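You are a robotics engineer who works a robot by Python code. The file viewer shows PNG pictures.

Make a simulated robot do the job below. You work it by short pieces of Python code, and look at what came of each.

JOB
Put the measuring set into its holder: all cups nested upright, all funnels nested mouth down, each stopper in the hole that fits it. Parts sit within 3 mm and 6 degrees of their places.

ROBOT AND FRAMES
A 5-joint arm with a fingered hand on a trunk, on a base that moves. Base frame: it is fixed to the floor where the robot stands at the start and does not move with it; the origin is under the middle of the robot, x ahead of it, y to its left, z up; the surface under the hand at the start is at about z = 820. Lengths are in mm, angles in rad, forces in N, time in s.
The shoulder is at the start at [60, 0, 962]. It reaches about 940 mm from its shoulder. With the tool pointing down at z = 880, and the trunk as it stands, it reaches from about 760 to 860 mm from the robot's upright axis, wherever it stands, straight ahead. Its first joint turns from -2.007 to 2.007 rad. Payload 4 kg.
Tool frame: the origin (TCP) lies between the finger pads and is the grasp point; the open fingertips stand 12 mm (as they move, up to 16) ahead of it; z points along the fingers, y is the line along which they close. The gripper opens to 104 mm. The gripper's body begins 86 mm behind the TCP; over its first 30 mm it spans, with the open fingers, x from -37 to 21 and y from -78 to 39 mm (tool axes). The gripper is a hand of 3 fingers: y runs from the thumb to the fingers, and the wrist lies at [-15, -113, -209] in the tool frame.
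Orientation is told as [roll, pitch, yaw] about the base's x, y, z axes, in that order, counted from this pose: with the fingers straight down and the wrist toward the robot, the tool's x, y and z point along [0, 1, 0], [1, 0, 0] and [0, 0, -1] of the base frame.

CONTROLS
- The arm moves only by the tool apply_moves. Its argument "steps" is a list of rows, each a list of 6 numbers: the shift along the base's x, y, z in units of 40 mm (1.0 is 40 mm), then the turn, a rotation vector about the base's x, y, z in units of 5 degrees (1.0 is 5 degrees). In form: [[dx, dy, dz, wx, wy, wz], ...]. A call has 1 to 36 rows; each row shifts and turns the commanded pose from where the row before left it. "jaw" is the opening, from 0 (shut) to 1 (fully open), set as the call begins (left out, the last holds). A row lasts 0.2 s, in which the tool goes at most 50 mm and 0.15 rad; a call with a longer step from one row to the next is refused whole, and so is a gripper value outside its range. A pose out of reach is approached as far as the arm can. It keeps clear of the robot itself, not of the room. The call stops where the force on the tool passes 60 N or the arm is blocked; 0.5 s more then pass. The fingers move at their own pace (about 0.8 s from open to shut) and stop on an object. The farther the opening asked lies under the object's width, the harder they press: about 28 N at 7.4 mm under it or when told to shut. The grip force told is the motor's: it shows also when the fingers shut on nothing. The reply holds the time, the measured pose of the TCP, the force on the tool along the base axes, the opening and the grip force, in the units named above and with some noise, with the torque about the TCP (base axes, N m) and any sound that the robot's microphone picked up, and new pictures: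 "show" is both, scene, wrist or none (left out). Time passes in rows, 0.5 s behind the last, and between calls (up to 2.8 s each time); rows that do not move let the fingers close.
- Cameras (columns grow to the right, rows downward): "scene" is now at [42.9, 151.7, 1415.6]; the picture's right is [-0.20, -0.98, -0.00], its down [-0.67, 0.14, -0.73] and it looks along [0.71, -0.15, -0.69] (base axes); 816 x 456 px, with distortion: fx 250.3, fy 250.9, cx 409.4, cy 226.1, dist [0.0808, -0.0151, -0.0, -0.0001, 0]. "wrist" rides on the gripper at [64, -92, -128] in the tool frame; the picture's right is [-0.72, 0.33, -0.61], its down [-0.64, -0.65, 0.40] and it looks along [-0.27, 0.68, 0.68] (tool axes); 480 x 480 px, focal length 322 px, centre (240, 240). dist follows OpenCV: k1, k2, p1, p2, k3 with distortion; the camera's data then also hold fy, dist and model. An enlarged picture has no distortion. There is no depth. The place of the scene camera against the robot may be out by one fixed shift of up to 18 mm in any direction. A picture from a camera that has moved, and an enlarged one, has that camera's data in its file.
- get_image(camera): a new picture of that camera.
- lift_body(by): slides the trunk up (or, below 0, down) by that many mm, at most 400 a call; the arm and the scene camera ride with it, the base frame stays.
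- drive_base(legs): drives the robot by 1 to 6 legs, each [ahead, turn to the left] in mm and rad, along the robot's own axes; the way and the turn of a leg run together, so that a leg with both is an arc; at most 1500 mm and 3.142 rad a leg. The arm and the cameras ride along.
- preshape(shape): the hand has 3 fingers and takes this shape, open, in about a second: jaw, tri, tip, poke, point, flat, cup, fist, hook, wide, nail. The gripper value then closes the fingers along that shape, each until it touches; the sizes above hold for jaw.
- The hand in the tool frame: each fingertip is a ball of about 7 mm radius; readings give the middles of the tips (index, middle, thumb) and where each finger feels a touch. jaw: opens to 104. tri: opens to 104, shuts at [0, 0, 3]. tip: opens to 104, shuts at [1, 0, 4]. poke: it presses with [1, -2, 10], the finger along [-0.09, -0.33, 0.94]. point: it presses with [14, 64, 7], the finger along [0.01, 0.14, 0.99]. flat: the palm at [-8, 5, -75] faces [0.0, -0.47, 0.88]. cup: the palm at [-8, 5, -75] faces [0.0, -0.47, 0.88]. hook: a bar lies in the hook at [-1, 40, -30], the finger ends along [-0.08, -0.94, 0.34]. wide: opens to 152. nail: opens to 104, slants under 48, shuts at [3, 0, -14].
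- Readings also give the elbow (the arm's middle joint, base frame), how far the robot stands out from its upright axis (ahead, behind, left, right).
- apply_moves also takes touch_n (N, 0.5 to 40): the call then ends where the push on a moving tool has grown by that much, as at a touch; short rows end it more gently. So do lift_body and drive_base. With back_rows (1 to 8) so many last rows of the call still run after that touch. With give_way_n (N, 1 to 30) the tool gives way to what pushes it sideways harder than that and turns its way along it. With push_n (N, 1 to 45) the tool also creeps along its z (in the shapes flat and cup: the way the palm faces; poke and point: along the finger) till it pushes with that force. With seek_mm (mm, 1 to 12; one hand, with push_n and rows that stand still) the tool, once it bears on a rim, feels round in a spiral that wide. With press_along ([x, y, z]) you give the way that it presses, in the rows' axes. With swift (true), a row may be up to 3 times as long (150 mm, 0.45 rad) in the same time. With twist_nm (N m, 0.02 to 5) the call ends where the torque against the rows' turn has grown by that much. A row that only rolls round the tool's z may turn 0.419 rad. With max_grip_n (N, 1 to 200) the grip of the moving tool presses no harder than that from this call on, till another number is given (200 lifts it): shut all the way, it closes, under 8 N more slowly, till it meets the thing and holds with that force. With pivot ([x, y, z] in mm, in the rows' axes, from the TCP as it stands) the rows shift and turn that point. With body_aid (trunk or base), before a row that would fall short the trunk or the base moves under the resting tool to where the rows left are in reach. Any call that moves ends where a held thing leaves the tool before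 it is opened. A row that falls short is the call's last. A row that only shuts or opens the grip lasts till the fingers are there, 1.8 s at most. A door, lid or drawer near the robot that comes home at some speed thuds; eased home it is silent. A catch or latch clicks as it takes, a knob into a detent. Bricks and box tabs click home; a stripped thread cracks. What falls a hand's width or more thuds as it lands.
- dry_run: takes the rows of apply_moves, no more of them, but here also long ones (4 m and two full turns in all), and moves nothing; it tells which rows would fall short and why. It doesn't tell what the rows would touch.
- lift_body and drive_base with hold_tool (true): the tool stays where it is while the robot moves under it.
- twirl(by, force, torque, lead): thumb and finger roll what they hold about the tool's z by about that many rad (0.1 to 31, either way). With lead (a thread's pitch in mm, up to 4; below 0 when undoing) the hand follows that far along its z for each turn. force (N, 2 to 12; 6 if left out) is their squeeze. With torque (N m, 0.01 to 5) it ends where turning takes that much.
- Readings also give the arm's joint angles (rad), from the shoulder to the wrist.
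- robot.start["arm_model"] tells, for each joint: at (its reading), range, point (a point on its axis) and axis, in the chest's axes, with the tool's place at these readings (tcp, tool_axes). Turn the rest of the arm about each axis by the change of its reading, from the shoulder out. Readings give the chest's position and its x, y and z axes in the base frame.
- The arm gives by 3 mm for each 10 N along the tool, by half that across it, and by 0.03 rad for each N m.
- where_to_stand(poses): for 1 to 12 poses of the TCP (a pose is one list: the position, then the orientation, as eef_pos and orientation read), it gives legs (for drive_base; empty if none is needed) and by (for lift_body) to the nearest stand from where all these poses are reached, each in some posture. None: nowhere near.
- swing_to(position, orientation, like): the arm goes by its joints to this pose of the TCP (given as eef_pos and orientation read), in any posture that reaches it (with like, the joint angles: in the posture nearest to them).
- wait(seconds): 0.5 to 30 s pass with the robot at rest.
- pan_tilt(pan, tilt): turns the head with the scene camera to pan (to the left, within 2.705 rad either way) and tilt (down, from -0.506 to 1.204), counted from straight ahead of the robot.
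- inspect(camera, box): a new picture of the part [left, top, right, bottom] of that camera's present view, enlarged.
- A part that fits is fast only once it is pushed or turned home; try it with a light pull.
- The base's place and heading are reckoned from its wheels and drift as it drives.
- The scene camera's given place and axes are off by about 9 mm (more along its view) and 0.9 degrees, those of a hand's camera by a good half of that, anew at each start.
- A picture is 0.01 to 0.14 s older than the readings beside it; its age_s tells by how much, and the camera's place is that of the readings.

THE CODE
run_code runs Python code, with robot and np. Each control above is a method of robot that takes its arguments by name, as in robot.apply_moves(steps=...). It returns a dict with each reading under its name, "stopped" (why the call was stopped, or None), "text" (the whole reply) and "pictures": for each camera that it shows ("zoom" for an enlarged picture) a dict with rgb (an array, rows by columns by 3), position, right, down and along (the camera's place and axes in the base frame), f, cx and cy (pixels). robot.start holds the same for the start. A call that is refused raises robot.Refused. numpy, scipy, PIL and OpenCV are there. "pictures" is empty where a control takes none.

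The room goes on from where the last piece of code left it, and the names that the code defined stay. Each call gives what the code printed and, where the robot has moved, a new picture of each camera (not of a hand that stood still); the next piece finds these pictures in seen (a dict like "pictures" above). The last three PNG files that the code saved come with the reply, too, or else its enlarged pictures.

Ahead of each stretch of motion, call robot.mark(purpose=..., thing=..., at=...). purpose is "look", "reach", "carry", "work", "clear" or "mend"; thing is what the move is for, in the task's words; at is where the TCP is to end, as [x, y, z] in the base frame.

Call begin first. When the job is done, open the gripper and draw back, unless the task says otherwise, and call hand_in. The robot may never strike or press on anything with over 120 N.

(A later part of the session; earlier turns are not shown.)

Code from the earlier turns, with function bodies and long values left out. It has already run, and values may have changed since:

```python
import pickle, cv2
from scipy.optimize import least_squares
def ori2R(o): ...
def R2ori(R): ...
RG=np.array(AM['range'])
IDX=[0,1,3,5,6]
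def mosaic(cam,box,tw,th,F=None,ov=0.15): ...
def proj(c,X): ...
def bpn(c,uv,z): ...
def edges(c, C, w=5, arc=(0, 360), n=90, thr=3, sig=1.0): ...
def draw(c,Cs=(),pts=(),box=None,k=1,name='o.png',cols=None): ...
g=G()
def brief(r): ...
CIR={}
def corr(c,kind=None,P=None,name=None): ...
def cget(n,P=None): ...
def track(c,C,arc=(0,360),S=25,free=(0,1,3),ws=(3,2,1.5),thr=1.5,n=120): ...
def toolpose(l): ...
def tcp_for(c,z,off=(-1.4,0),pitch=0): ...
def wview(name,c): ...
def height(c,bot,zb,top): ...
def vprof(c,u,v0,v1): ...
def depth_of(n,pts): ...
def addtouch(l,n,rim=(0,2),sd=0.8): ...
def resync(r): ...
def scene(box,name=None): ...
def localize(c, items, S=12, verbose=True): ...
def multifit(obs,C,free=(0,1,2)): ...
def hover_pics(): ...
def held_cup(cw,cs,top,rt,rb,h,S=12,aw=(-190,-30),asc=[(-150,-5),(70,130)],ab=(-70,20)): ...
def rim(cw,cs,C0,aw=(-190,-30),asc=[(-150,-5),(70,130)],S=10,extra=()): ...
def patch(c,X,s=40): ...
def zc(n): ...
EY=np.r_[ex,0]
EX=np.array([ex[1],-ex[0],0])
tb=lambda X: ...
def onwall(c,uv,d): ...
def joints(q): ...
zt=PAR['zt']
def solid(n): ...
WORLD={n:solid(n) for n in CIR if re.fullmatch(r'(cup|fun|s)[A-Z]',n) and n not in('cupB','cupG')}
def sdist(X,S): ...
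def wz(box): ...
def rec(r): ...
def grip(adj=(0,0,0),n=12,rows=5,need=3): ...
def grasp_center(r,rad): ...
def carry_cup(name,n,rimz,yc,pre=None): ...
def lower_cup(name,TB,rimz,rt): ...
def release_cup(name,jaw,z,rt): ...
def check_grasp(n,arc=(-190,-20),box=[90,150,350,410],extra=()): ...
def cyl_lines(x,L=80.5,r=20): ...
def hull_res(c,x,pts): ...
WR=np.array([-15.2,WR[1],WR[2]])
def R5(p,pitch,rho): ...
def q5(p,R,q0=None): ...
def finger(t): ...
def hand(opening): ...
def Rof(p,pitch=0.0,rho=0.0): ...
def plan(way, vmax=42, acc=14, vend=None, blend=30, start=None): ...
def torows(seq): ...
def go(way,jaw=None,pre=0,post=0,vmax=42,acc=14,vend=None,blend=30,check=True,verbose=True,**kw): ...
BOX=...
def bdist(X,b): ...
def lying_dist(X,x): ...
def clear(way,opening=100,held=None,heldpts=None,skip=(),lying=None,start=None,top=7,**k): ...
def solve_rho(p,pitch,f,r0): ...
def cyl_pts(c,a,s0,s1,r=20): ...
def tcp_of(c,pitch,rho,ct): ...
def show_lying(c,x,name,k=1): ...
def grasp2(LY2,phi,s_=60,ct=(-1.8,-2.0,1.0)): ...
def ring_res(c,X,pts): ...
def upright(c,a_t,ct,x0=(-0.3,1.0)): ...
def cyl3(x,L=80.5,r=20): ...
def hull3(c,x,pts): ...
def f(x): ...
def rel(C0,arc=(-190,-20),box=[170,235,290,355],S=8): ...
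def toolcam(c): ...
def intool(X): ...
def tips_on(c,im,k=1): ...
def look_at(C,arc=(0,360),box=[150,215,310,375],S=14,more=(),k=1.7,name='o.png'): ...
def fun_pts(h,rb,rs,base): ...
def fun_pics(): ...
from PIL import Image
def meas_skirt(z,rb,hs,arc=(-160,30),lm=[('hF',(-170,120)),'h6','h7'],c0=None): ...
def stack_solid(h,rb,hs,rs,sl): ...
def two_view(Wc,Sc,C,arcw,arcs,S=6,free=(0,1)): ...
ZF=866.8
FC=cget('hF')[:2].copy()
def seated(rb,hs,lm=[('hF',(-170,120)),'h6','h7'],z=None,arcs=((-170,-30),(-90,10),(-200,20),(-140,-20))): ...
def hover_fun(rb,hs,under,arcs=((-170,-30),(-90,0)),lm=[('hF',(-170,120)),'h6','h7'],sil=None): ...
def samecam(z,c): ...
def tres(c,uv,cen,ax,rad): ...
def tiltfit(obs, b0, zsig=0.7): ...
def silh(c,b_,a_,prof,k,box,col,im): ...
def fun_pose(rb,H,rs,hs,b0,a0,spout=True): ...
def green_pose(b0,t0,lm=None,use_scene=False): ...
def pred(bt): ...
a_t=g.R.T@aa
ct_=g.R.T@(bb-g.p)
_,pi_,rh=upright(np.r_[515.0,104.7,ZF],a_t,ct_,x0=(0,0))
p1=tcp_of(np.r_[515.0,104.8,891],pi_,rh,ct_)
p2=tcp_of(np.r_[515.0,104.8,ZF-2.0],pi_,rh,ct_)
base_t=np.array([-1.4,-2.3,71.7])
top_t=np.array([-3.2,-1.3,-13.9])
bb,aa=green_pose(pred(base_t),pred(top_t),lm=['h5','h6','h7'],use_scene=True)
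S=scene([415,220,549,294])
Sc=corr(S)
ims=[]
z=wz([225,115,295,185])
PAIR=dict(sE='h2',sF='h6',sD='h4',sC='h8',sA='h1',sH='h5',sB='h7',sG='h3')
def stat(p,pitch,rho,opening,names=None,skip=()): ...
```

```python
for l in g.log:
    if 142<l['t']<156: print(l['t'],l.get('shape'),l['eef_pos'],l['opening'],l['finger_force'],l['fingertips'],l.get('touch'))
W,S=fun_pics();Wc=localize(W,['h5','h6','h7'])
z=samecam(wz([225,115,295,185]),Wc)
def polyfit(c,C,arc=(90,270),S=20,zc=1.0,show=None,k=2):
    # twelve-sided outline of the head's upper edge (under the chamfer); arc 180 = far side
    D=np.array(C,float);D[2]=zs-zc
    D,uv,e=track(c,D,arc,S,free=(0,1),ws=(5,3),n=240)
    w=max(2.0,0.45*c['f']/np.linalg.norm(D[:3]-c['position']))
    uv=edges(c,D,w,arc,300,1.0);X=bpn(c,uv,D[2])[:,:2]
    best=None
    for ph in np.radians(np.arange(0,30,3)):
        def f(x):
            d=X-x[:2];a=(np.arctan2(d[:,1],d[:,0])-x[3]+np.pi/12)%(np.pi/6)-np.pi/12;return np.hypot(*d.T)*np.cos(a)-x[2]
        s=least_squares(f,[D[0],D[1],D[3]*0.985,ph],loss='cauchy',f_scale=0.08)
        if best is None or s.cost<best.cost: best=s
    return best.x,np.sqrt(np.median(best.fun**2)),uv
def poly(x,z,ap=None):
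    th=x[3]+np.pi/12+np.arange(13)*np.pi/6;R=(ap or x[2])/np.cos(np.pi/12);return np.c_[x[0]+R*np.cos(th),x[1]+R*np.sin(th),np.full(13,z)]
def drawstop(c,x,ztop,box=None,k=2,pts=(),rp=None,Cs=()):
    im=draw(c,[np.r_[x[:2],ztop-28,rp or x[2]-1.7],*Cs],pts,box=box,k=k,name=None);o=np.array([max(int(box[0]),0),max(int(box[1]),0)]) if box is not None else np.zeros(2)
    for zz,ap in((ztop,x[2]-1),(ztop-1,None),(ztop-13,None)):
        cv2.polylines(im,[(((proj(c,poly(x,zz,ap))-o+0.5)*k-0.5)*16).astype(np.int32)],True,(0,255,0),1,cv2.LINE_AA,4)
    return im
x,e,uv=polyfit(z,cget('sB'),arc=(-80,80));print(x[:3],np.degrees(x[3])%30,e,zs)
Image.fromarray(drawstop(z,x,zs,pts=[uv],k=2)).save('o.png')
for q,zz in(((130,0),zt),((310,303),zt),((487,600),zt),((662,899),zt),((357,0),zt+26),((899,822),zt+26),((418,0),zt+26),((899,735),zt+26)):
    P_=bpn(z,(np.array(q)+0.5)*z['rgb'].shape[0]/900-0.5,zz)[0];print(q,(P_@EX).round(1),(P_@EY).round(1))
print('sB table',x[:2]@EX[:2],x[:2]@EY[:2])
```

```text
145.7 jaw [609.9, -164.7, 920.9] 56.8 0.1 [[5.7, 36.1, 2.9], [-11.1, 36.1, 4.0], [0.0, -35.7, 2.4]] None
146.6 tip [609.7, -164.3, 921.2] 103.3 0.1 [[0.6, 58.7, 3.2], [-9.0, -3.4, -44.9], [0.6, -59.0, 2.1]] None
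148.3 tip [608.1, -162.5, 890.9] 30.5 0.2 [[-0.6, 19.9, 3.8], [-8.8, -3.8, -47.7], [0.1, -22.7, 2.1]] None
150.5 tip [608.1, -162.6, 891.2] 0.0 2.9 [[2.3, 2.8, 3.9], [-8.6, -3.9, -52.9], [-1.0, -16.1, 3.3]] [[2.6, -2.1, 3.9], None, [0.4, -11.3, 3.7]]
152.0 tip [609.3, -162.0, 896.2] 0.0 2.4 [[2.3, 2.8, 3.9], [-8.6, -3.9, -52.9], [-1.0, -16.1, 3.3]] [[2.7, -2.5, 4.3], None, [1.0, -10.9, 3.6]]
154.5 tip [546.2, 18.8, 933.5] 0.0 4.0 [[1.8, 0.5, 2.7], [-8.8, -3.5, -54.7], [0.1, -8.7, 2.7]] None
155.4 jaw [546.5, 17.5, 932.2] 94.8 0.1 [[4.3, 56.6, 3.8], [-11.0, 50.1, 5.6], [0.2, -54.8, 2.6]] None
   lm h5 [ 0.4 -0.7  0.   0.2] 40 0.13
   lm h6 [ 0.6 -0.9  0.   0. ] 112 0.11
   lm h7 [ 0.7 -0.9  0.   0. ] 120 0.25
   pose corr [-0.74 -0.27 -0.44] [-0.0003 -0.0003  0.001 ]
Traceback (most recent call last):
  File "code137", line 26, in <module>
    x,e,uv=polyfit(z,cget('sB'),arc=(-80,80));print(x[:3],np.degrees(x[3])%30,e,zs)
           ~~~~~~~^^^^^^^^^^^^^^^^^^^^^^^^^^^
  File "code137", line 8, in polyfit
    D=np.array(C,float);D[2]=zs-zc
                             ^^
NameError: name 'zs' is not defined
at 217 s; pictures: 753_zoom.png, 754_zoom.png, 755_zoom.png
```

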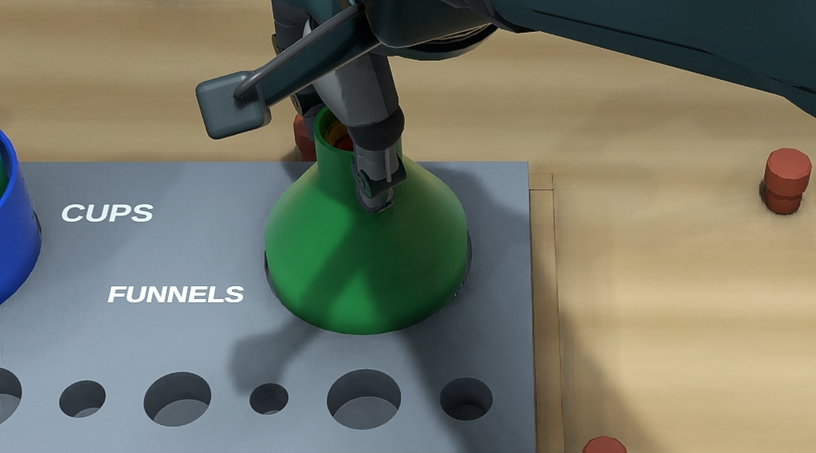

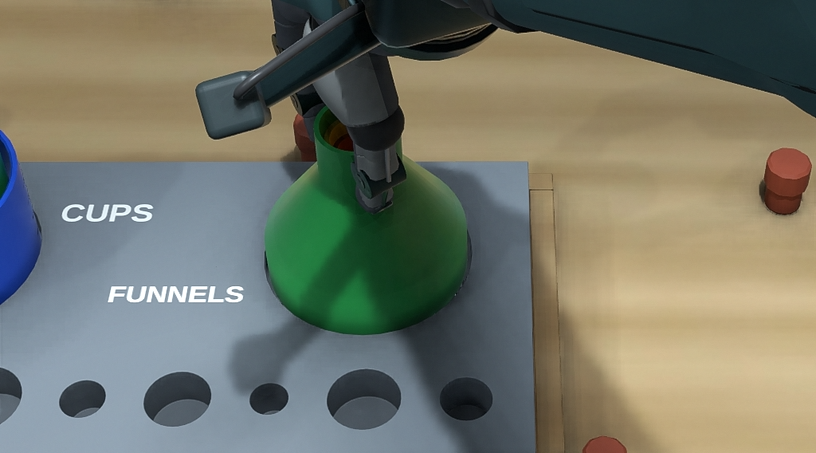

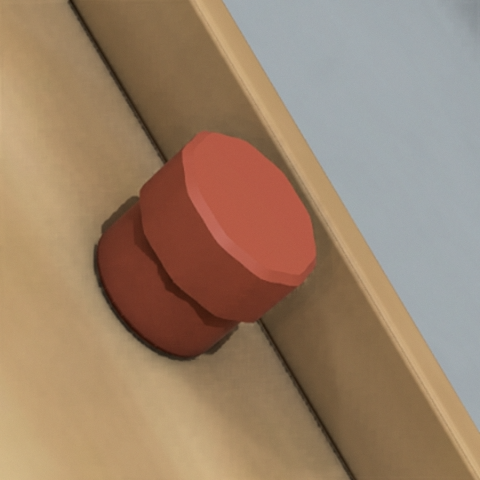

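```python
zs=869.55
x,e,uv=polyfit(z,cget('sB'),arc=(-80,80));print(x[:3],np.degrees(x[3])%30,e,zs)
Image.fromarray(drawstop(z,x,zs,pts=[uv],k=2)).save('o.png')
for q,zz in(((130,0),zt),((310,303),zt),((487,600),zt),((662,899),zt),((357,0),zt+26),((899,822),zt+26),((418,0),zt+26),((899,735),zt+26)):
    P_=bpn(z,(np.array(q)+0.5)*z['rgb'].shape[0]/900-0.5,zz)[0];print(q,(P_@EX).round(1),(P_@EY).round(1))
print('sB table',x[:2]@EX[:2],x[:2]@EY[:2])
```

```text
[775.31407723 182.36338356  16.87080895] 18.633883758921332 0.1256262984844554 869.55
(130, 0) 747.4 404.0
(310, 303) 747.5 365.2
(487, 600) 747.6 327.4
(662, 899) 747.2 289.6
(357, 0) 743.2 384.0
(899, 822) 752.6 282.3
(418, 0) 754.3 383.7
(899, 735) 762.3 291.2
sB table 721.0965805671839 338.2130149854405
at 217 s; pictures: o.png
```

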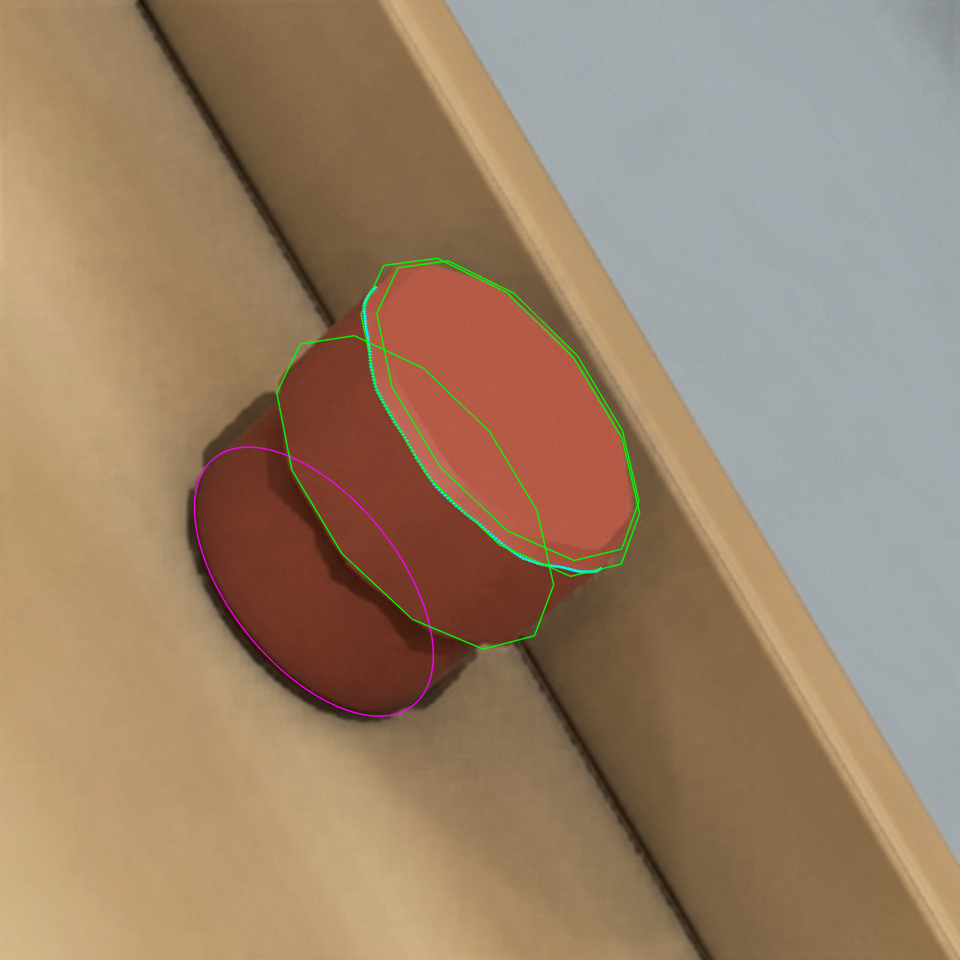

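```python
for q in((380,0),(640,440),(959,945)):
    uv=(np.array(q)+0.5)/2-0.5
    f=lambda h:bpn(z,uv,h[0])[0]@EX-747.5
    print('lip top',least_squares(f,[865.]).x)
AP={s:cget(h)[3]-0.65+1.5 for s,h in PAIR.items()};print({k:round(v,2) for k,v in AP.items()})
def polyfit(c,C,ap,arc=(-75,75),S=15,ztop=None):
    D=np.array(C,float);D[2]=(ztop or zs)-1;D[3]=ap*1.012
    ppm=c['f']/np.linalg.norm(D[:3]-c['position'])
    D,uv,e=track(c,D,arc,S,free=(0,1),ws=(max(2,.8*ppm),max(1.5,.4*ppm)),n=240,thr=1.0)
    uv=edges(c,D,max(1.2,0.35*ppm),arc,300,1.0);X=bpn(c,uv,D[2])[:,:2]
    out=[]
    for ph in np.radians(np.arange(0,30,1.5)):
        def f(x):
            d=X-x[:2];a=(np.arctan2(d[:,1],d[:,0])-ph+np.pi/12)%(np.pi/6)-np.pi/12;return np.r_[np.hypot(*d.T)*np.cos(a)-x[2],(x[2]-ap)*0.5]
        s=least_squares(f,[D[0],D[1],ap],loss='cauchy',f_scale=0.1);out.append((s.cost,np.r_[s.x,ph]))
    cs=np.array([o[0] for o in out]);return out[cs.argmin()][1],cs.min()/cs.max(),uv,ppm
views={n:globals()[n] for n in['M0','W0','W1','W2','W3','W4','W5','W6','W7','W8','W10','W11','W12','W13','W14','W15','S15']}
views['Sn']=scene([415,220,549,294]);views['Wn']=mosaic('wrist',[100,20,320,300],90,90,F=1500)
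for s in PAIR:
    C=cget(s)
    for n,c in views.items():
        cc=corr(c);d=C[:3]-cc['position']
        if d@cc['along']<=0: continue
        uv=proj(cc,C[:3])[0];h,w=c['rgb'].shape[:2];m=C[3]*c['f']/(d@cc['along'])+6
        if not(m<uv[0]<w-m and m<uv[1]<h-m): continue
        px=c['rgb'][int(uv[1]),int(uv[0])].astype(float)
        if not(px[0]>1.4*px[1] and px[0]<2.9*px[1]): continue
        try: x,ratio,u,ppm=polyfit(cc,C,AP[s],S=int(3*m/C[3]))
        except Exception as ex: continue
        print(s,n,'ppm %.1f'%ppm,(x[:2]-C[:2]).round(1),round(x[2]-AP[s],2),'phase %.1f'%np.degrees(x[3]),'ratio %.2f'%ratio)
```

```text
lip top [865.08215429]
lip top [864.86806065]
lip top [866.53949301]
{'sE': 7.52, 'sF': 8.98, 'sD': 10.47, 'sC': 12.0, 'sA': 13.51, 'sH': 14.99, 'sB': 16.49, 'sG': 17.99}
sE M0 ppm 1.8 [ 0.6 -0.6] -0.05 phase 6.0 ratio 0.83
sE W1 ppm 3.0 [ 1.7 -0.9] 0.46 phase 1.5 ratio 0.64
sF M0 ppm 2.3 [ 0.7 -0.2] 0.31 phase 4.5 ratio 0.70
sF S15 ppm 2.3 [ 0.5 -0.3] 0.33 phase 4.5 ratio 0.73
sF Sn ppm 2.3 [ 0.7 -0.4] 0.34 phase 4.5 ratio 0.65
sD M0 ppm 2.0 [ 1.  -0.4] 0.3 phase 7.5 ratio 0.70
sD W2 ppm 4.0 [ 0.7 -1.6] 0.32 phase 15.0 ratio 0.74
sD W3 ppm 4.3 [1.1 0.5] 0.32 phase 15.0 ratio 0.76
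sD W15 ppm 3.1 [-0.1 -1.1] 0.25 phase 3.0 ratio 0.81
sD S15 ppm 2.0 [ 1.  -0.4] 0.33 phase 7.5 ratio 0.67
sD Sn ppm 2.0 [ 1.  -0.5] 0.23 phase 9.0 ratio 0.70
sC M0 ppm 1.9 [1.3 0. ] 0.32 phase 28.5 ratio 0.70
sC W10 ppm 3.4 [ 1.  -0.7] 0.17 phase 0.0 ratio 0.75
sC W11 ppm 3.0 [ 0.2 -1. ] 0.23 phase 22.5 ratio 0.75
sC W15 ppm 3.4 [0.5 1.2] 0.17 phase 3.0 ratio 0.76
sC S15 ppm 1.9 [1.3 0. ] 0.31 phase 28.5 ratio 0.67
sC Wn ppm 5.1 [ 1.9 -0.9] 0.33 phase 24.0 ratio 0.59
sA M0 ppm 1.8 [1.2 0.3] 0.13 phase 21.0 ratio 0.78
sA W6 ppm 4.2 [0.5 1.4] 0.2 phase 1.5 ratio 0.75
sA W11 ppm 3.0 [0.1 0.1] 0.27 phase 21.0 ratio 0.73
sA Wn ppm 4.0 [1.6 0.4] 0.08 phase 3.0 ratio 0.60
sH M0 ppm 2.1 [ 0.6 -0.8] 0.02 phase 22.5 ratio 0.76
sH Sn ppm 2.1 [ 0.5 -0.7] 0.04 phase 21.0 ratio 0.75
sB M0 ppm 1.7 [0.7 0.2] -0.31 phase 28.5 ratio 0.66
sB W14 ppm 3.2 [ 2. -1.] 0.16 phase 18.0 ratio 0.84
sB Wn ppm 3.5 [1.7 0.2] 0.11 phase 27.0 ratio 0.78
sG M0 ppm 2.2 [ 0.9 -0.9] 0.37 phase 13.5 ratio 0.86
sG Sn ppm 2.2 [ 0.9 -0.9] 0.46 phase 15.0 ratio 0.82
at 217 s; pictures: 767_zoom.png, 768_zoom.png, 769_zoom.png
```

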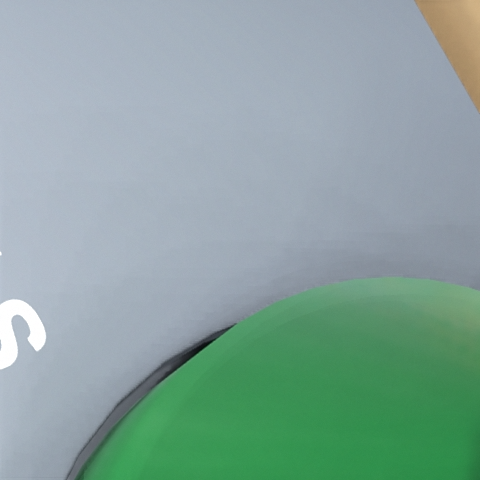

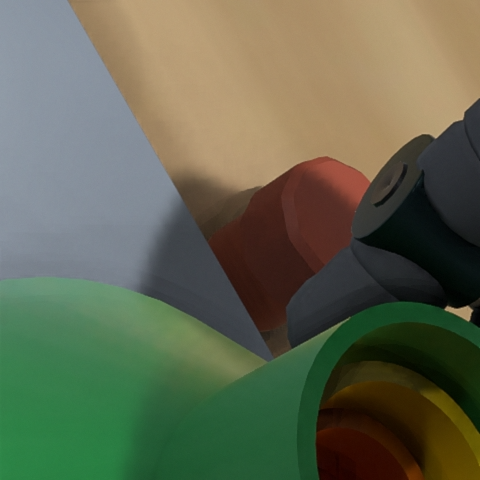

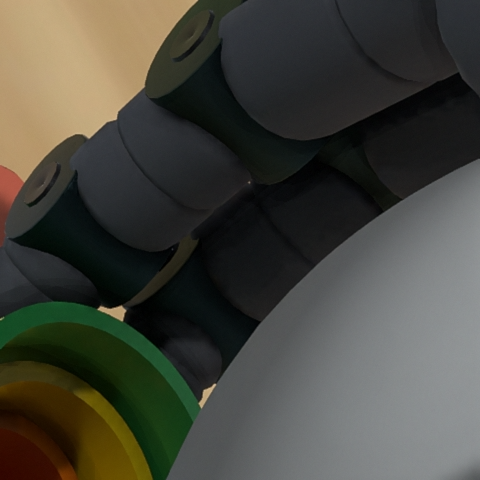

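```python
def rect(c,C,z_,half,N=400):
    a=np.linspace(half,-half,N);X,Y=np.meshgrid(C[0]+a,C[1]+a,indexing='ij');uv=proj(c,np.c_[X.ravel(),Y.ravel(),np.full(N*N,z_)]).astype(np.float32)
    return cv2.remap(c['rgb'],uv[:,0].reshape(N,N),uv[:,1].reshape(N,N),cv2.INTER_CUBIC)
ims=[]
for s,c in(('sB',z),('sA',corr(views['W6'])),('sD',corr(views['W3'])),('sC',corr(views['W10'])),('sG',corr(views['Sn'])),('sH',corr(views['Sn'])),('sF',corr(views['Sn'])),('sE',corr(views['W1']))):
    C=cget(s);im=rect(c,C,zs-1,C[3]*1.35);cv2.putText(im,s,(5,22),0,0.8,(255,255,255),2);ims.append(im)
Image.fromarray(np.vstack([np.hstack(ims[:4]),np.hstack(ims[4:])])).save('o.png')
```

```text
at 217 s; pictures: o.png
```

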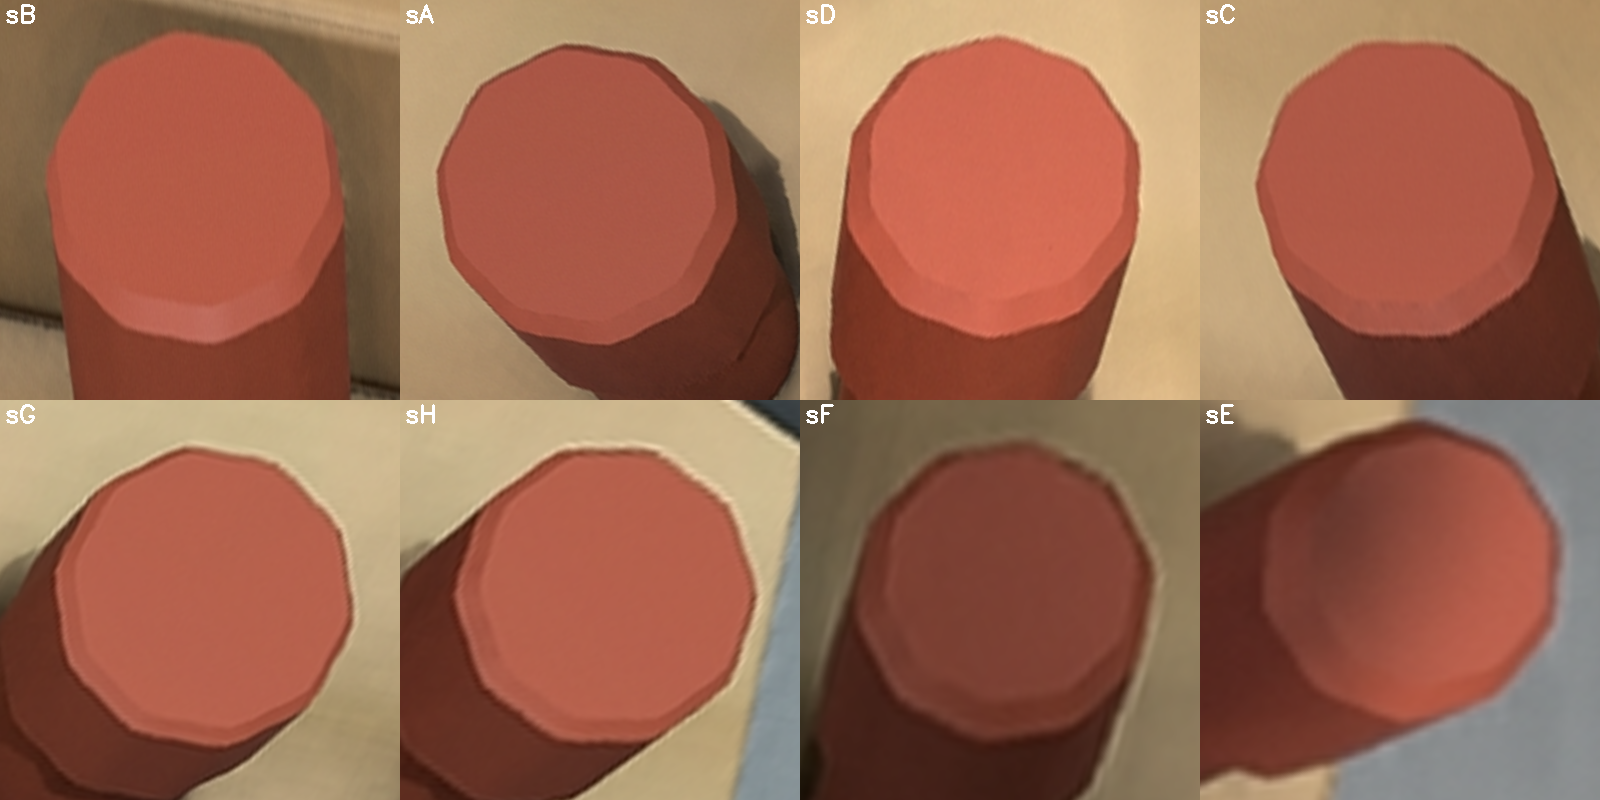

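```python
NS=10;HA=np.pi/NS
def polyfit(c,C,ap,arc=(-75,75),S=15,ztop=None,fix=0.5):
    D=np.array(C,float);D[2]=(ztop or zs)-1;D[3]=ap*1.017
    ppm=c['f']/np.linalg.norm(D[:3]-c['position'])
    D,uv,e=track(c,D,arc,S,free=(0,1),ws=(max(2,.8*ppm),max(1.5,.5*ppm)),n=240,thr=1.0)
    uv=edges(c,D,max(1.2,0.55*ppm),arc,300,1.0);X=bpn(c,uv,D[2])[:,:2]
    out=[]
    for ph in np.radians(np.arange(0,36,1.0)):
        def f(x):
            d=X-x[:2];a=(np.arctan2(d[:,1],d[:,0])-ph+HA)%(2*HA)-HA;return np.r_[np.hypot(*d.T)*np.cos(a)-x[2],(x[2]-ap)*fix]
        s=least_squares(f,[D[0],D[1],ap],loss='cauchy',f_scale=0.1);out.append((s.cost,np.r_[s.x,ph]))
    cs=np.array([o[0] for o in out]);return out[cs.argmin()][1],cs.min()/cs.max(),uv,ppm
def poly(x,z,ap=None):
    th=x[3]+HA+np.arange(NS+1)*2*HA;R=(ap or x[2])/np.cos(HA);return np.c_[x[0]+R*np.cos(th),x[1]+R*np.sin(th),np.full(NS+1,z)]
PH={}
for s in PAIR:
    C=cget(s);acc_=[]
    for n,c in views.items():
        cc=corr(c);d=C[:3]-cc['position']
        if d@cc['along']<=0: continue
        uv=proj(cc,C[:3])[0];h,w=c['rgb'].shape[:2];m=C[3]*c['f']/(d@cc['along'])+6
        if not(m<uv[0]<w-m and m<uv[1]<h-m): continue
        px=c['rgb'][int(uv[1]),int(uv[0])].astype(float)
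        if not(px[0]>1.4*px[1] and px[0]<2.9*px[1]): continue
        try: x,ratio,u,ppm=polyfit(cc,C,AP[s],S=int(3*m/C[3]))
        except Exception as ex: continue
        print(s,n,'ppm %.1f'%ppm,(x[:2]-C[:2]).round(1),round(x[2]-AP[s],2),'phase %.1f'%np.degrees(x[3]),'ratio %.2f'%ratio)
        if ratio<0.5: acc_.append(np.exp(1j*NS*x[3])*ppm)
    PH[s]=np.degrees(np.angle(sum(acc_))/NS)%36
    p=tcp_for(C,868);print('==',s,round(PH[s],1),'natural yaw',round(np.degrees(R2ori(Rof(p))[2]),1))
```

```text
sE M0 ppm 1.8 [ 0.7 -0.7] 0.13 phase 14.0 ratio 0.50
sE W1 ppm 3.0 [ 1.6 -0.6] 0.19 phase 14.0 ratio 0.38
== sE 14.0 natural yaw -34.6
sF M0 ppm 2.3 [ 0.5 -0.2] 0.04 phase 10.0 ratio 0.33
sF S15 ppm 2.3 [ 0.3 -0.2] 0.06 phase 10.0 ratio 0.39
sF Sn ppm 2.3 [ 0.5 -0.3] 0.14 phase 9.0 ratio 0.33
== sF 9.7 natural yaw 2.2
sD M0 ppm 2.0 [ 0.7 -0.3] -0.02 phase 15.0 ratio 0.35
sD W2 ppm 4.0 [ 0.6 -1.7] 0.19 phase 16.0 ratio 0.20
sD W3 ppm 4.3 [1.  0.4] 0.12 phase 16.0 ratio 0.21
sD W15 ppm 3.1 [ 0. -1.] 0.17 phase 16.0 ratio 0.15
sD S15 ppm 2.0 [ 0.7 -0.3] 0.02 phase 15.0 ratio 0.35
sD Sn ppm 2.0 [ 0.8 -0.4] 0.0 phase 16.0 ratio 0.37
== sD 15.8 natural yaw -14.2
sC M0 ppm 1.9 [0.9 0. ] -0.08 phase 34.0 ratio 0.34
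sC W10 ppm 3.4 [ 0.9 -0.6] 0.06 phase 35.0 ratio 0.18
sC W11 ppm 3.0 [ 0.1 -1. ] 0.08 phase 35.0 ratio 0.17
sC W15 ppm 3.4 [0.6 1.1] 0.21 phase 34.0 ratio 0.15
sC S15 ppm 1.9 [0.9 0. ] -0.09 phase 35.0 ratio 0.30
sC Wn ppm 5.1 [ 1.7 -0.8] 0.03 phase 34.0 ratio 0.21
== sC 34.4 natural yaw 10.6
sA M0 ppm 1.8 [1.1 0.4] -0.0 phase 27.0 ratio 0.33
sA W6 ppm 4.2 [0.6 1.3] 0.15 phase 26.0 ratio 0.16
sA W11 ppm 3.0 [-0.1  0.2] 0.1 phase 27.0 ratio 0.28
sA Wn ppm 4.0 [1.7 0.2] -0.08 phase 27.0 ratio 0.44
== sA 26.7 natural yaw 26.5
sH M0 ppm 2.1 [ 0.6 -0.7] -0.0 phase 0.0 ratio 0.20
sH Sn ppm 2.1 [ 0.5 -0.7] 0.04 phase 0.0 ratio 0.19
== sH 0.0 natural yaw -41.3
sB M0 ppm 1.7 [0.6 0. ] -0.47 phase 26.0 ratio 0.58
sB W14 ppm 3.2 [ 1.8 -1.2] 0.11 phase 31.0 ratio 0.85
sB Wn ppm 3.5 [ 1.6 -0. ] -0.11 phase 26.0 ratio 0.20
== sB 26.0 natural yaw 13.2
sG M0 ppm 2.2 [ 0.5 -0.6] -0.14 phase 26.0 ratio 0.21
sG Sn ppm 2.2 [ 0.4 -0.6] -0.15 phase 26.0 ratio 0.20
== sG 26.0 natural yaw -32.6
at 217 s; pictures: none, as the robot has not moved
```

```python
BOX['lip']=([747.5,-186,zt],[757,486,865.6])
hand_jaw=hand
def hand_tip(opening):
    t=opening/2+5.5;S=[(np.r_[0,p],r,'tip' if i==0 else 'finger') for i,(p,r) in enumerate(finger(t-1))]
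    S+=[(np.array(p,float),r,'middle') for p,r in(((-11,30,-58),9.5),((-11,26,-34.5),9),((-10,13,-35),7.5),((-9,0,-35),7.5),((-9,-4,-48),7))]
    t+=1
    S+=[(np.array([0,-t,2.7]),7,'tip'),(np.array([0,-(t*.75+14),-16]),9,'thumb'),(np.array([0,-(t*.45+28),-42]),12,'thumb'),(np.array([0,-55,-72]),19,'thumb')]
    S+=[(np.array([-8,y,-105]),30,'body') for y in(-49,-20,10)]+[(np.array([-15,-71,-153]),50,'flange'),(WR,50,'wrist'),(np.array([72,-104,-148]),25,'cam'),(np.array([40,-95,-150]),16,'cam')]
    return np.array([s[0] for s in S]),np.array([s[1] for s in S]),[s[2] for s in S]
PC=np.array([0.2,-1.4,3.3])   # middle between the pinching tips
def pose_az(c,az,ct=PC,yz=0.0):
    def f(x):
        p=tcp_of(np.array(c,float),x[0],x[1],ct);y=Rof(p,*x)[:,1];return [y[2]-yz,np.arctan2(y[1],y[0])-np.radians(az)]
    x=least_squares(f,[0,0]).x;return tcp_of(np.array(c,float),x[0],x[1],ct),x[0],x[1]
hand=hand_tip
AZ=dict(sB=33,sA=26.7,sC=34.4,sD=-20.2,sE=-22,sH=-36,sF=9.7,sG=-10)
for s,h in PAIR.items():
  for az in([AZ[s]]+({'sC':[-1.6],'sD':[15.8],'sB':[26]}.get(s,[]))):
    C=cget(s);H=cget(h);op=2*AP[s]
    p,pi_,rh=pose_az(np.r_[C[:2],zt+22.5],az);q=tcp_of(np.r_[H[:2],H[2]+7.5],pi_,rh,PC)
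    mg=lambda p:(lambda qq:np.minimum(qq-RG[:,0],RG[:,1]-qq)[IDX].min().round(2))(q5(p,Rof(p,pi_,rh))[0])
    print(s,az,'pitch,rho',round(pi_,2),round(rh,2),'tilt',round(np.degrees(np.arccos(-Rof(p,pi_,rh)[2,2]))),'margins',mg(p),mg(q),'\n    pick',stat(p,pi_,rh,op+9,skip=(s,'tray')),'\n    place',h,stat(q,pi_,rh,op,skip=('holder','strip','tray',s)),'open',stat(q,pi_,rh,op+9,skip=('holder','strip','tray',s)))
hand=hand_jaw
```

```text
sE -22 pitch,rho -0.02 -0.26 tilt 9 margins 0.51 0.54 
    pick {'middle/bin': 9.7, 'thumb/sH': 97.9, 'thumb/sG': 106.5} 
    place h2 {'middle/nest': 12.1, 'flange/stack': 140.6, 'middle/sA': 151.3} open {'middle/nest': 12.1, 'flange/stack': 140.6, 'middle/sA': 151.3}
sF 9.7 pitch,rho -0.01 -0.15 tilt 5 margins -0.07 0.19 
    pick {'tip/strip': 8.2, 'finger/holder': 10.9, 'finger/stack': 64.3} 
    place h6 {'finger/stack': 30.5, 'finger/nest': 97.2, 'middle/sC': 132.9} open {'finger/stack': 29.5, 'finger/nest': 94.6, 'middle/sC': 132.9}
sD -20.2 pitch,rho -0.0 0.12 tilt 4 margins 0.38 0.33 
    pick {'tip/strip': 105.5, 'cam/stack': 106.8, 'thumb/holder': 116.9} 
    place h4 {'finger/nest': 32.1, 'middle/stack': 81.0, 'middle/sC': 152.4} open {'finger/nest': 27.9, 'middle/stack': 81.0, 'middle/sC': 152.4}
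sD 15.8 pitch,rho -0.1 -0.61 tilt 23 margins 0.32 0.27 
    pick {'cam/sF': 85.6, 'finger/strip': 89.4, 'finger/holder': 96.0} 
    place h4 {'middle/nest': 39.9, 'tip/stack': 80.7, 'thumb/sF': 168.3} open {'middle/nest': 39.9, 'tip/stack': 78.5, 'thumb/sF': 168.3}
sC 34.4 pitch,rho -0.06 -0.49 tilt 18 margins 0.62 0.04 
    pick {'body/stack': -1.8, 'thumb/holder': 3.9, 'tip/strip': 7.2} 
    place h8 {'finger/stack': 18.1, 'tip/sF': 32.4, 'finger/nest': 165.9} open {'finger/stack': 13.7, 'tip/sF': 28.4, 'finger/nest': 164.4}
sC -1.6 pitch,rho -0.01 0.24 tilt 9 margins 0.63 0.05 
    pick {'tip/holder': 1.4, 'thumb/stack': 2.5, 'tip/strip': 7.1} 
    place h8 {'finger/stack': 18.3, 'tip/sF': 40.0, 'middle/sD': 168.6} open {'finger/stack': 14.1, 'tip/sF': 38.7, 'middle/sD': 168.6}
sA 26.7 pitch,rho -0.0 -0.01 tilt 0 margins 0.98 0.61 
    pick {'thumb/nest': 4.9, 'tip/strip': 10.9, 'thumb/holder': 13.5} 
    place h1 {'middle/nest': 19.9, 'flange/stack': 156.2, 'flange/sC': 238.4} open {'middle/nest': 19.9, 'flange/stack': 156.2, 'flange/sC': 238.4}
sH -36 pitch,rho -0.0 -0.11 tilt 4 margins 0.03 0.26 
    pick {'middle/bin': 20.4, 'tip/sG': 29.3, 'finger/sE': 111.5} 
    place h5 {'middle/stack': 56.6, 'finger/nest': 58.5, 'middle/sC': 142.0} open {'finger/nest': 54.9, 'middle/stack': 56.6, 'middle/sC': 142.0}
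sB 33 pitch,rho -0.04 -0.41 tilt 15 margins 1.08 0.11 
    pick {'tip/lip': 1.4, 'cam/nest': 70.6, 'cam/holder': 100.0} 
    place h7 {'finger/stack': 14.2, 'thumb/sF': 68.2, 'finger/nest': 125.6} open {'finger/stack': 12.6, 'thumb/sF': 65.8, 'finger/nest': 122.5}
sB 26 pitch,rho -0.02 -0.26 tilt 9 margins 1.04 0.12 
    pick {'tip/lip': -0.7, 'cam/nest': 78.5, 'cam/holder': 111.7} 
    place h7 {'finger/stack': 9.7, 'thumb/sF': 70.0, 'finger/nest': 128.4} open {'finger/stack': 7.6, 'thumb/sF': 67.9, 'finger/nest': 125.5}
sG -10 pitch,rho -0.05 -0.44 tilt 16 margins -0.06 0.41 
    pick {'tip/sH': 41.0, 'middle/bin': 99.3, 'finger/sD': 132.3} 
    place h3 {'middle/nest': 16.8, 'thumb/stack': 111.4, 'finger/sA': 160.7} open {'middle/nest': 16.8, 'thumb/stack': 109.7, 'finger/sA': 158.1}
at 217 s; pictures: none, as the robot has not moved
```

```python
s='sB';C=cget(s);AZ['sB']=34
p,pi_,rh=pose_az(np.r_[C[:2]+[0.5,0],zt+22.5],AZ[s])
way=[[g.p[0],g.p[1],g.p[2]+12,g.pitch,4,g.rho],[g.p[0],g.p[1],980,g.pitch,20,g.rho],[p[0]-50,p[1]-14,950,pi_,45,rh],[p[0],p[1],p[2]+29,pi_,0,rh]]
hand=hand_jaw;d=clear(way,56,top=6);assert d>3
robot.mark(purpose='reach',thing='stopper (30 mm)',at=[float(v) for v in p])
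r=go(way,jaw=0.54,pre=2,acc=12)
r=robot.preshape(shape='tip');rec(r);brief(r);hand=hand_tip
def see_stop(s,C=None,box=[130,225,310,405],arc=(-75,75),S=25,ztop=None,name='o.png',k=2):
    z=wz(box);ct=toolcam(z);C=cget(s) if C is None else C
    x,ratio,uv,ppm=polyfit(ct,C,AP[s],arc,S,ztop,fix=5);zt_=ztop or zs
    im=tips_on(ct,drawstop(ct,x,zt_,pts=[uv],k=k,rp=AP[s]-1.5),k);Image.fromarray(im).save(name)
    l=g.log[-1];y=ori2R(l['orientation'])[:,1];az=np.degrees(np.arctan2(y[1],y[0]))
    print('  seen',x[:3].round(2),'map',C[:2].round(1),'phase %.0f'%np.degrees(x[3]),'ratio %.2f'%ratio,'pinch az %.1f off flats %.1f'%(az,(az-np.degrees(x[3])+18)%36-18))
    return x
x=see_stop(s)
S=scene([330,205,464,279]);Sc=corr(S)
draw(Sc,[np.r_[FC,ZF+85.6,18.5],cget('hF')],box=[220,40,480,340],k=3.2,name='o2.png');
```

```text
clearance {'tip/stack': 8.6, 'tip/lip': 19.0, 'tip/sB': 21.6, 'tip/tray': 42.5, 'tip/holder': 56.4, 'tip/sC': 72.2} rows 12 joint margin [1.7  0.3  0.42 1.43 2.57]
stopped: None {'t': 221.6, 'eef_pos': [776.3, 182.2, 896.4], 'orientation': [-0.267, -0.005, 0.586], 'contact_force': [0.0, -0.2, 0.3], 'opening': 56.9, 'finger_force': 0.1, 'fingertips': [[5.7, 35.9, 4.1], [-11.0, 34.4, 4.3], [-0.4, -35.0, 2.9]]} {}
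  rows 15 cmd [775.4 183.2 896.3] [-0.271  0.     0.593] err [ 0.9 -1.   0.1] [ 0.006 -0.002 -0.007]
stopped: None {'t': 222.5, 'eef_pos': [776.2, 182.2, 896.4], 'orientation': [-0.267, -0.005, 0.586], 'contact_force': [0.7, 0.2, 0.4], 'opening': 99.3, 'finger_force': 0.1, 'fingertips': [[1.0, 59.0, 2.6], [-8.8, -3.2, -46.6], [0.2, -59.7, 2.2]]} {}
  seen [774.31 183.05  16.48] map [774.1 181.9] phase 26 ratio 0.35 pinch az 33.6 off flats 7.6
at 223 s; pictures: scene, wrist, o.png, o2.png
```

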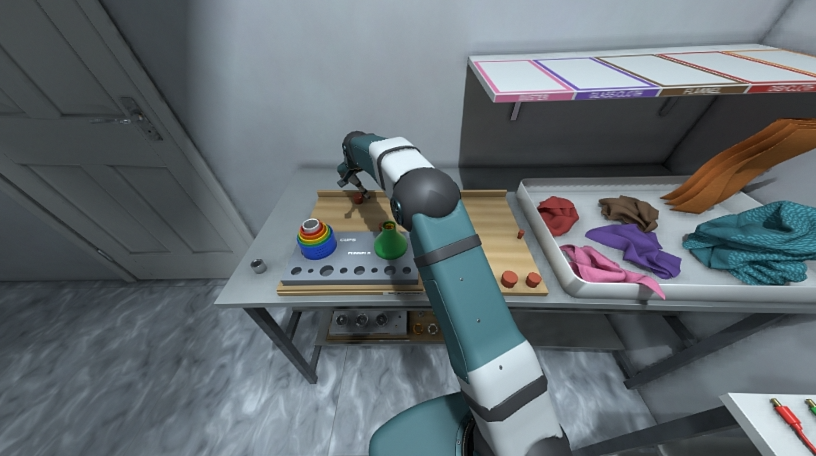

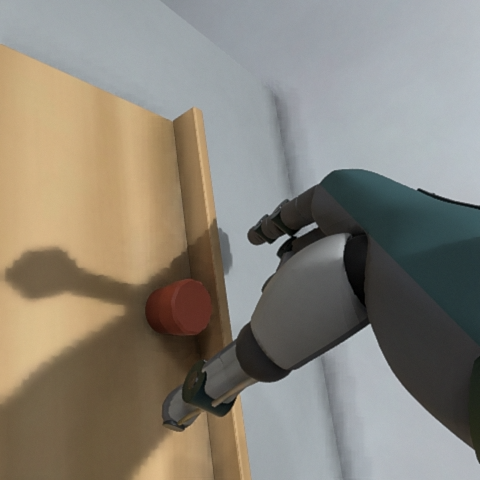

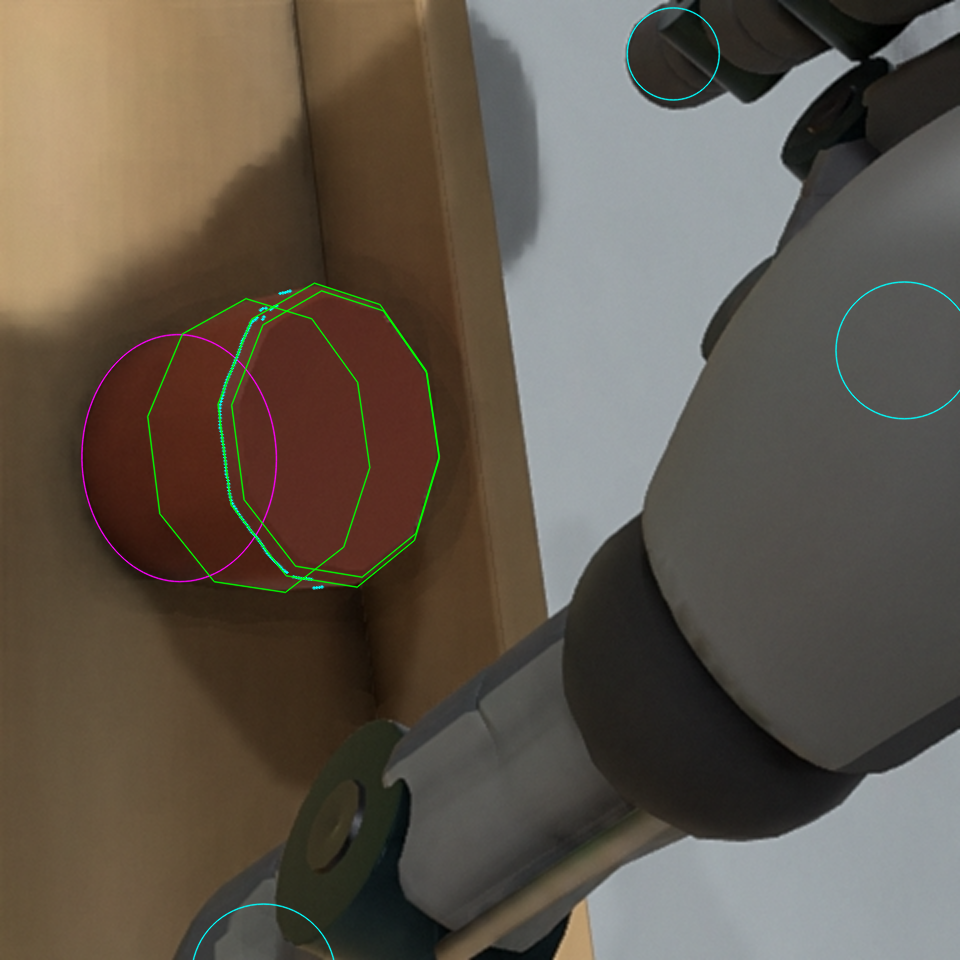

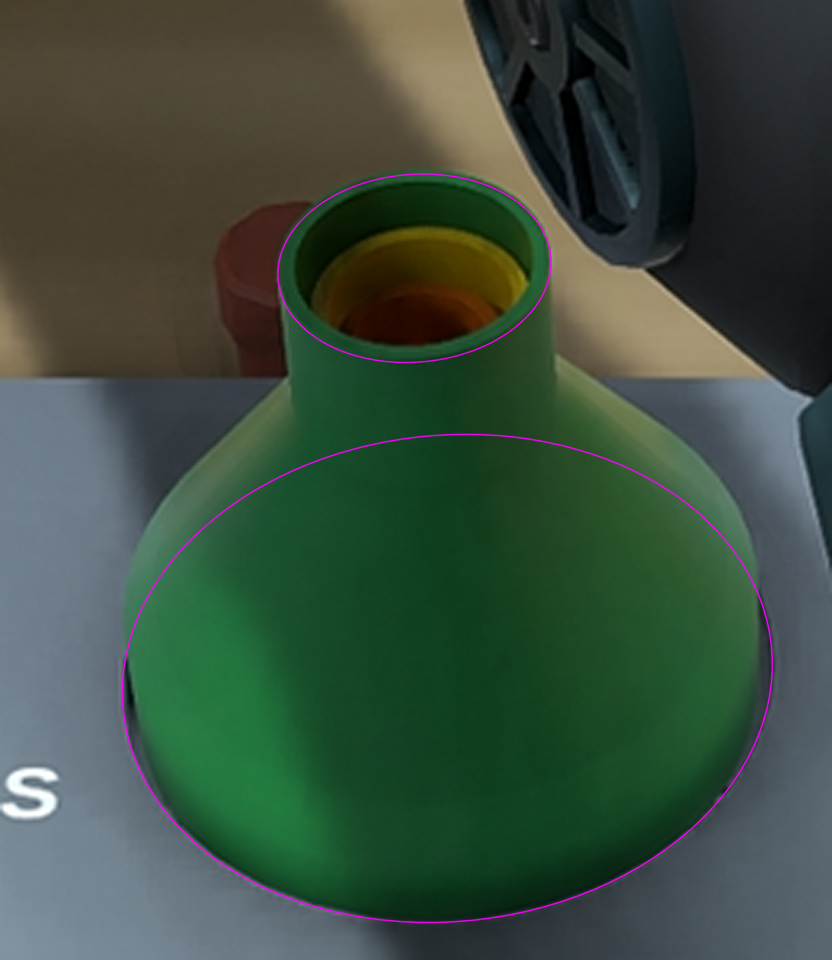

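```python
def err(): return np.array(g.log[-1]['eef_pos'])-g.p
def jaw_for(s,gap=3.5): return (AP[s]+6+gap-5.2)/53.6
def to_pinch(s,x,gap=3.5,pre=0,hz=22.5,k=0.8,pr=None,**kw):
    pi_,rh=pr or (g.pitch,g.rho)
    q=tcp_of(np.r_[x[:2],zt+hz],pi_,rh,PC)-k*err()
    way=[[q[0],q[1],q[2]+0.6*(g.p[2]-q[2]),pi_,3,rh],[*q,pi_,0,rh]]
    r=go(way,jaw=jaw_for(s,gap),pre=pre,touch_n=3,acc=5,vmax=5,**kw);return r
def pinch_state(x,hz=None):
    l=g.log[-1];pe,Re=np.array(l['eef_pos']),ori2R(l['orientation']);T=np.array(l['fingertips'])[[0,2]]@Re.T+pe
    y=Re[:,1].copy();y[2]=0;y/=np.linalg.norm(y);lat=np.array([-y[1],y[0],0]);d=T-np.r_[x[:2],zt]
    print('  tips rel. to stopper (along, left, height): index',np.round([d[0]@y,d[0]@lat,d[0][2]],1),'thumb',np.round([d[1]@y,d[1]@lat,d[1][2]],1))
r=to_pinch(s,x,gap=3.2,pre=2)
x=see_stop(s,C=np.r_[x[:2],zs,AP[s]],arc=(-100,-10),S=8,box=[150,225,310,385]);pinch_state(x)
```

```text
stopped: None {'t': 225.9, 'eef_pos': [775.2, 183.7, 868.1], 'orientation': [-0.268, -0.005, 0.588], 'contact_force': [-0.9, 0.0, 0.2], 'opening': 39.1, 'finger_force': 0.2, 'fingertips': [[0.3, 26.2, 3.6], [-9.2, -4.1, -47.1], [-0.7, -27.6, 3.0]]} {'touch': [[-5.0, 32.4, 4.9], None, None]}
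  rows 9 cmd [774.4 185.2 867.2] [-0.271  0.     0.596] err [ 0.8 -1.5  0.9] [ 0.005 -0.003 -0.008]
  seen [774.64 181.75  16.49] map [774.3 183.1] phase 26 ratio 0.42 pinch az 33.7 off flats 7.7
  tips rel. to stopper (along, left, height): index [27.8  0.6 23.1] thumb [-26.   -0.2  23.7]
at 226 s; pictures: scene, wrist, o.png
```

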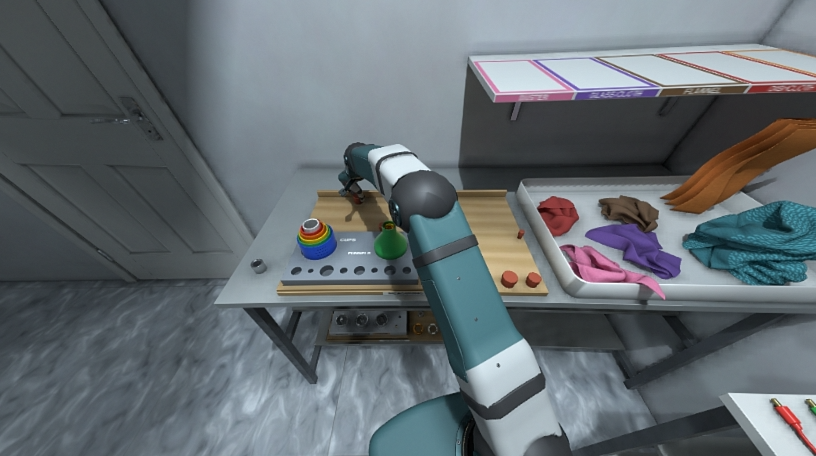

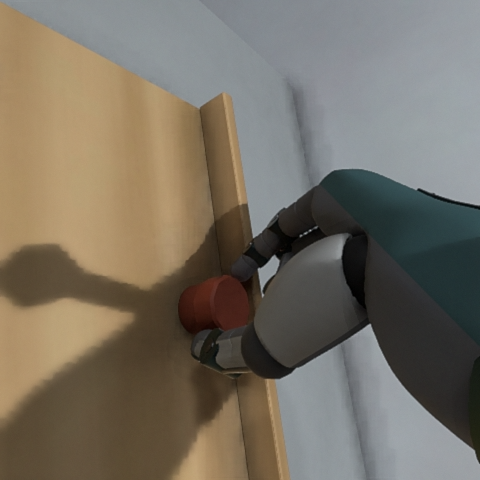

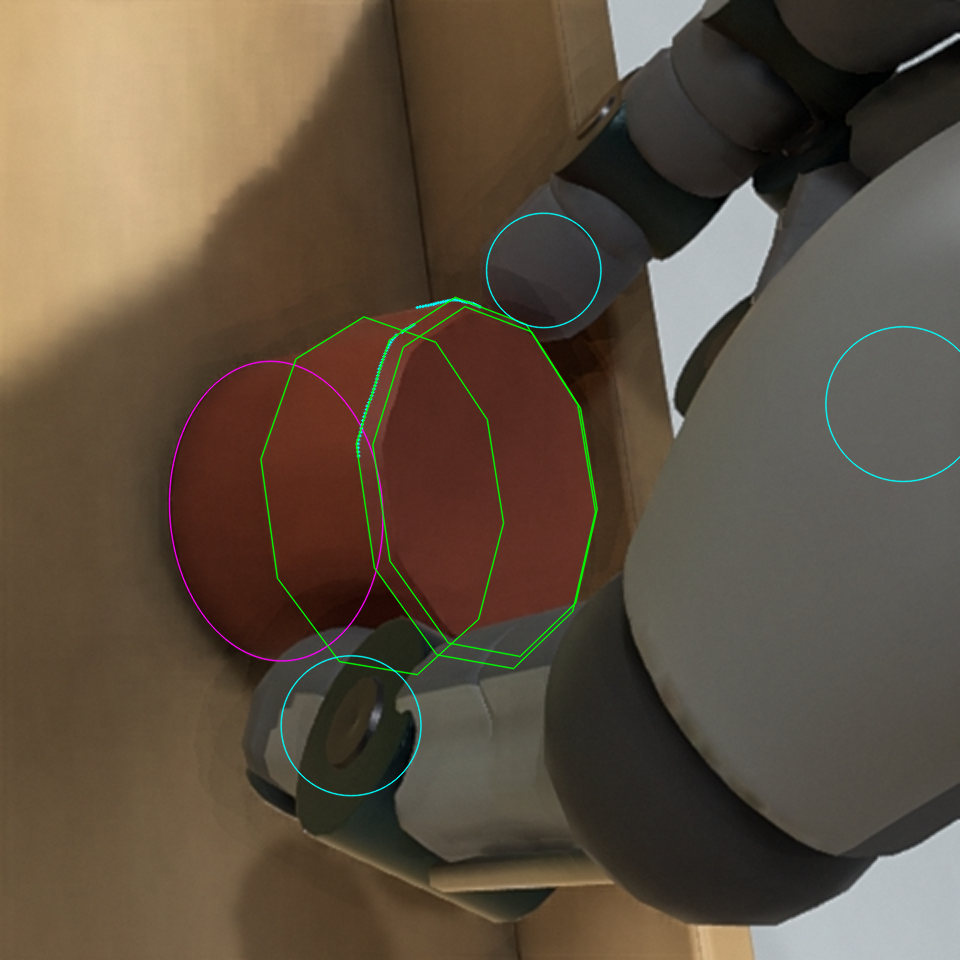

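```python
yv=g.R[:,1]
r=grip(adj=-1.2*yv+[0,0,-1.0],n=4,rows=5,need=2)
x2=see_stop(s,C=np.r_[x[:2],zs,AP[s]],arc=(-75,-10),S=12,box=[150,225,310,385]);pinch_state(x2)
```

```text
stopped: None {'t': 227.2, 'eef_pos': [776.6, 184.4, 867.1], 'orientation': [-0.269, -0.005, 0.586], 'contact_force': [0.7, -0.2, 0.2], 'opening': 30.4, 'finger_force': 3.9, 'fingertips': [[0.0, 21.2, 4.2], [-8.7, -3.9, -53.0], [-0.2, -23.9, 2.9]]} {'mean force': [0.02, -0.17, 0.09], 'touch': [[0.9, 15.9, 3.8], None, [-0.5, -16.5, 3.3]]}
  rows 6 cmd [773.4 184.5 866.2] [-0.271  0.     0.596] err [ 3.2 -0.1  0.9] [ 0.004 -0.003 -0.01 ]
  seen [775.55 181.52  16.49] map [774.6 181.8] phase 32 ratio 0.41 pinch az 33.6 off flats 1.6
  tips rel. to stopper (along, left, height): index [23.7  0.7 21.6] thumb [-21.4   0.9  22.7]
at 227 s; pictures: scene, wrist, o.png
```

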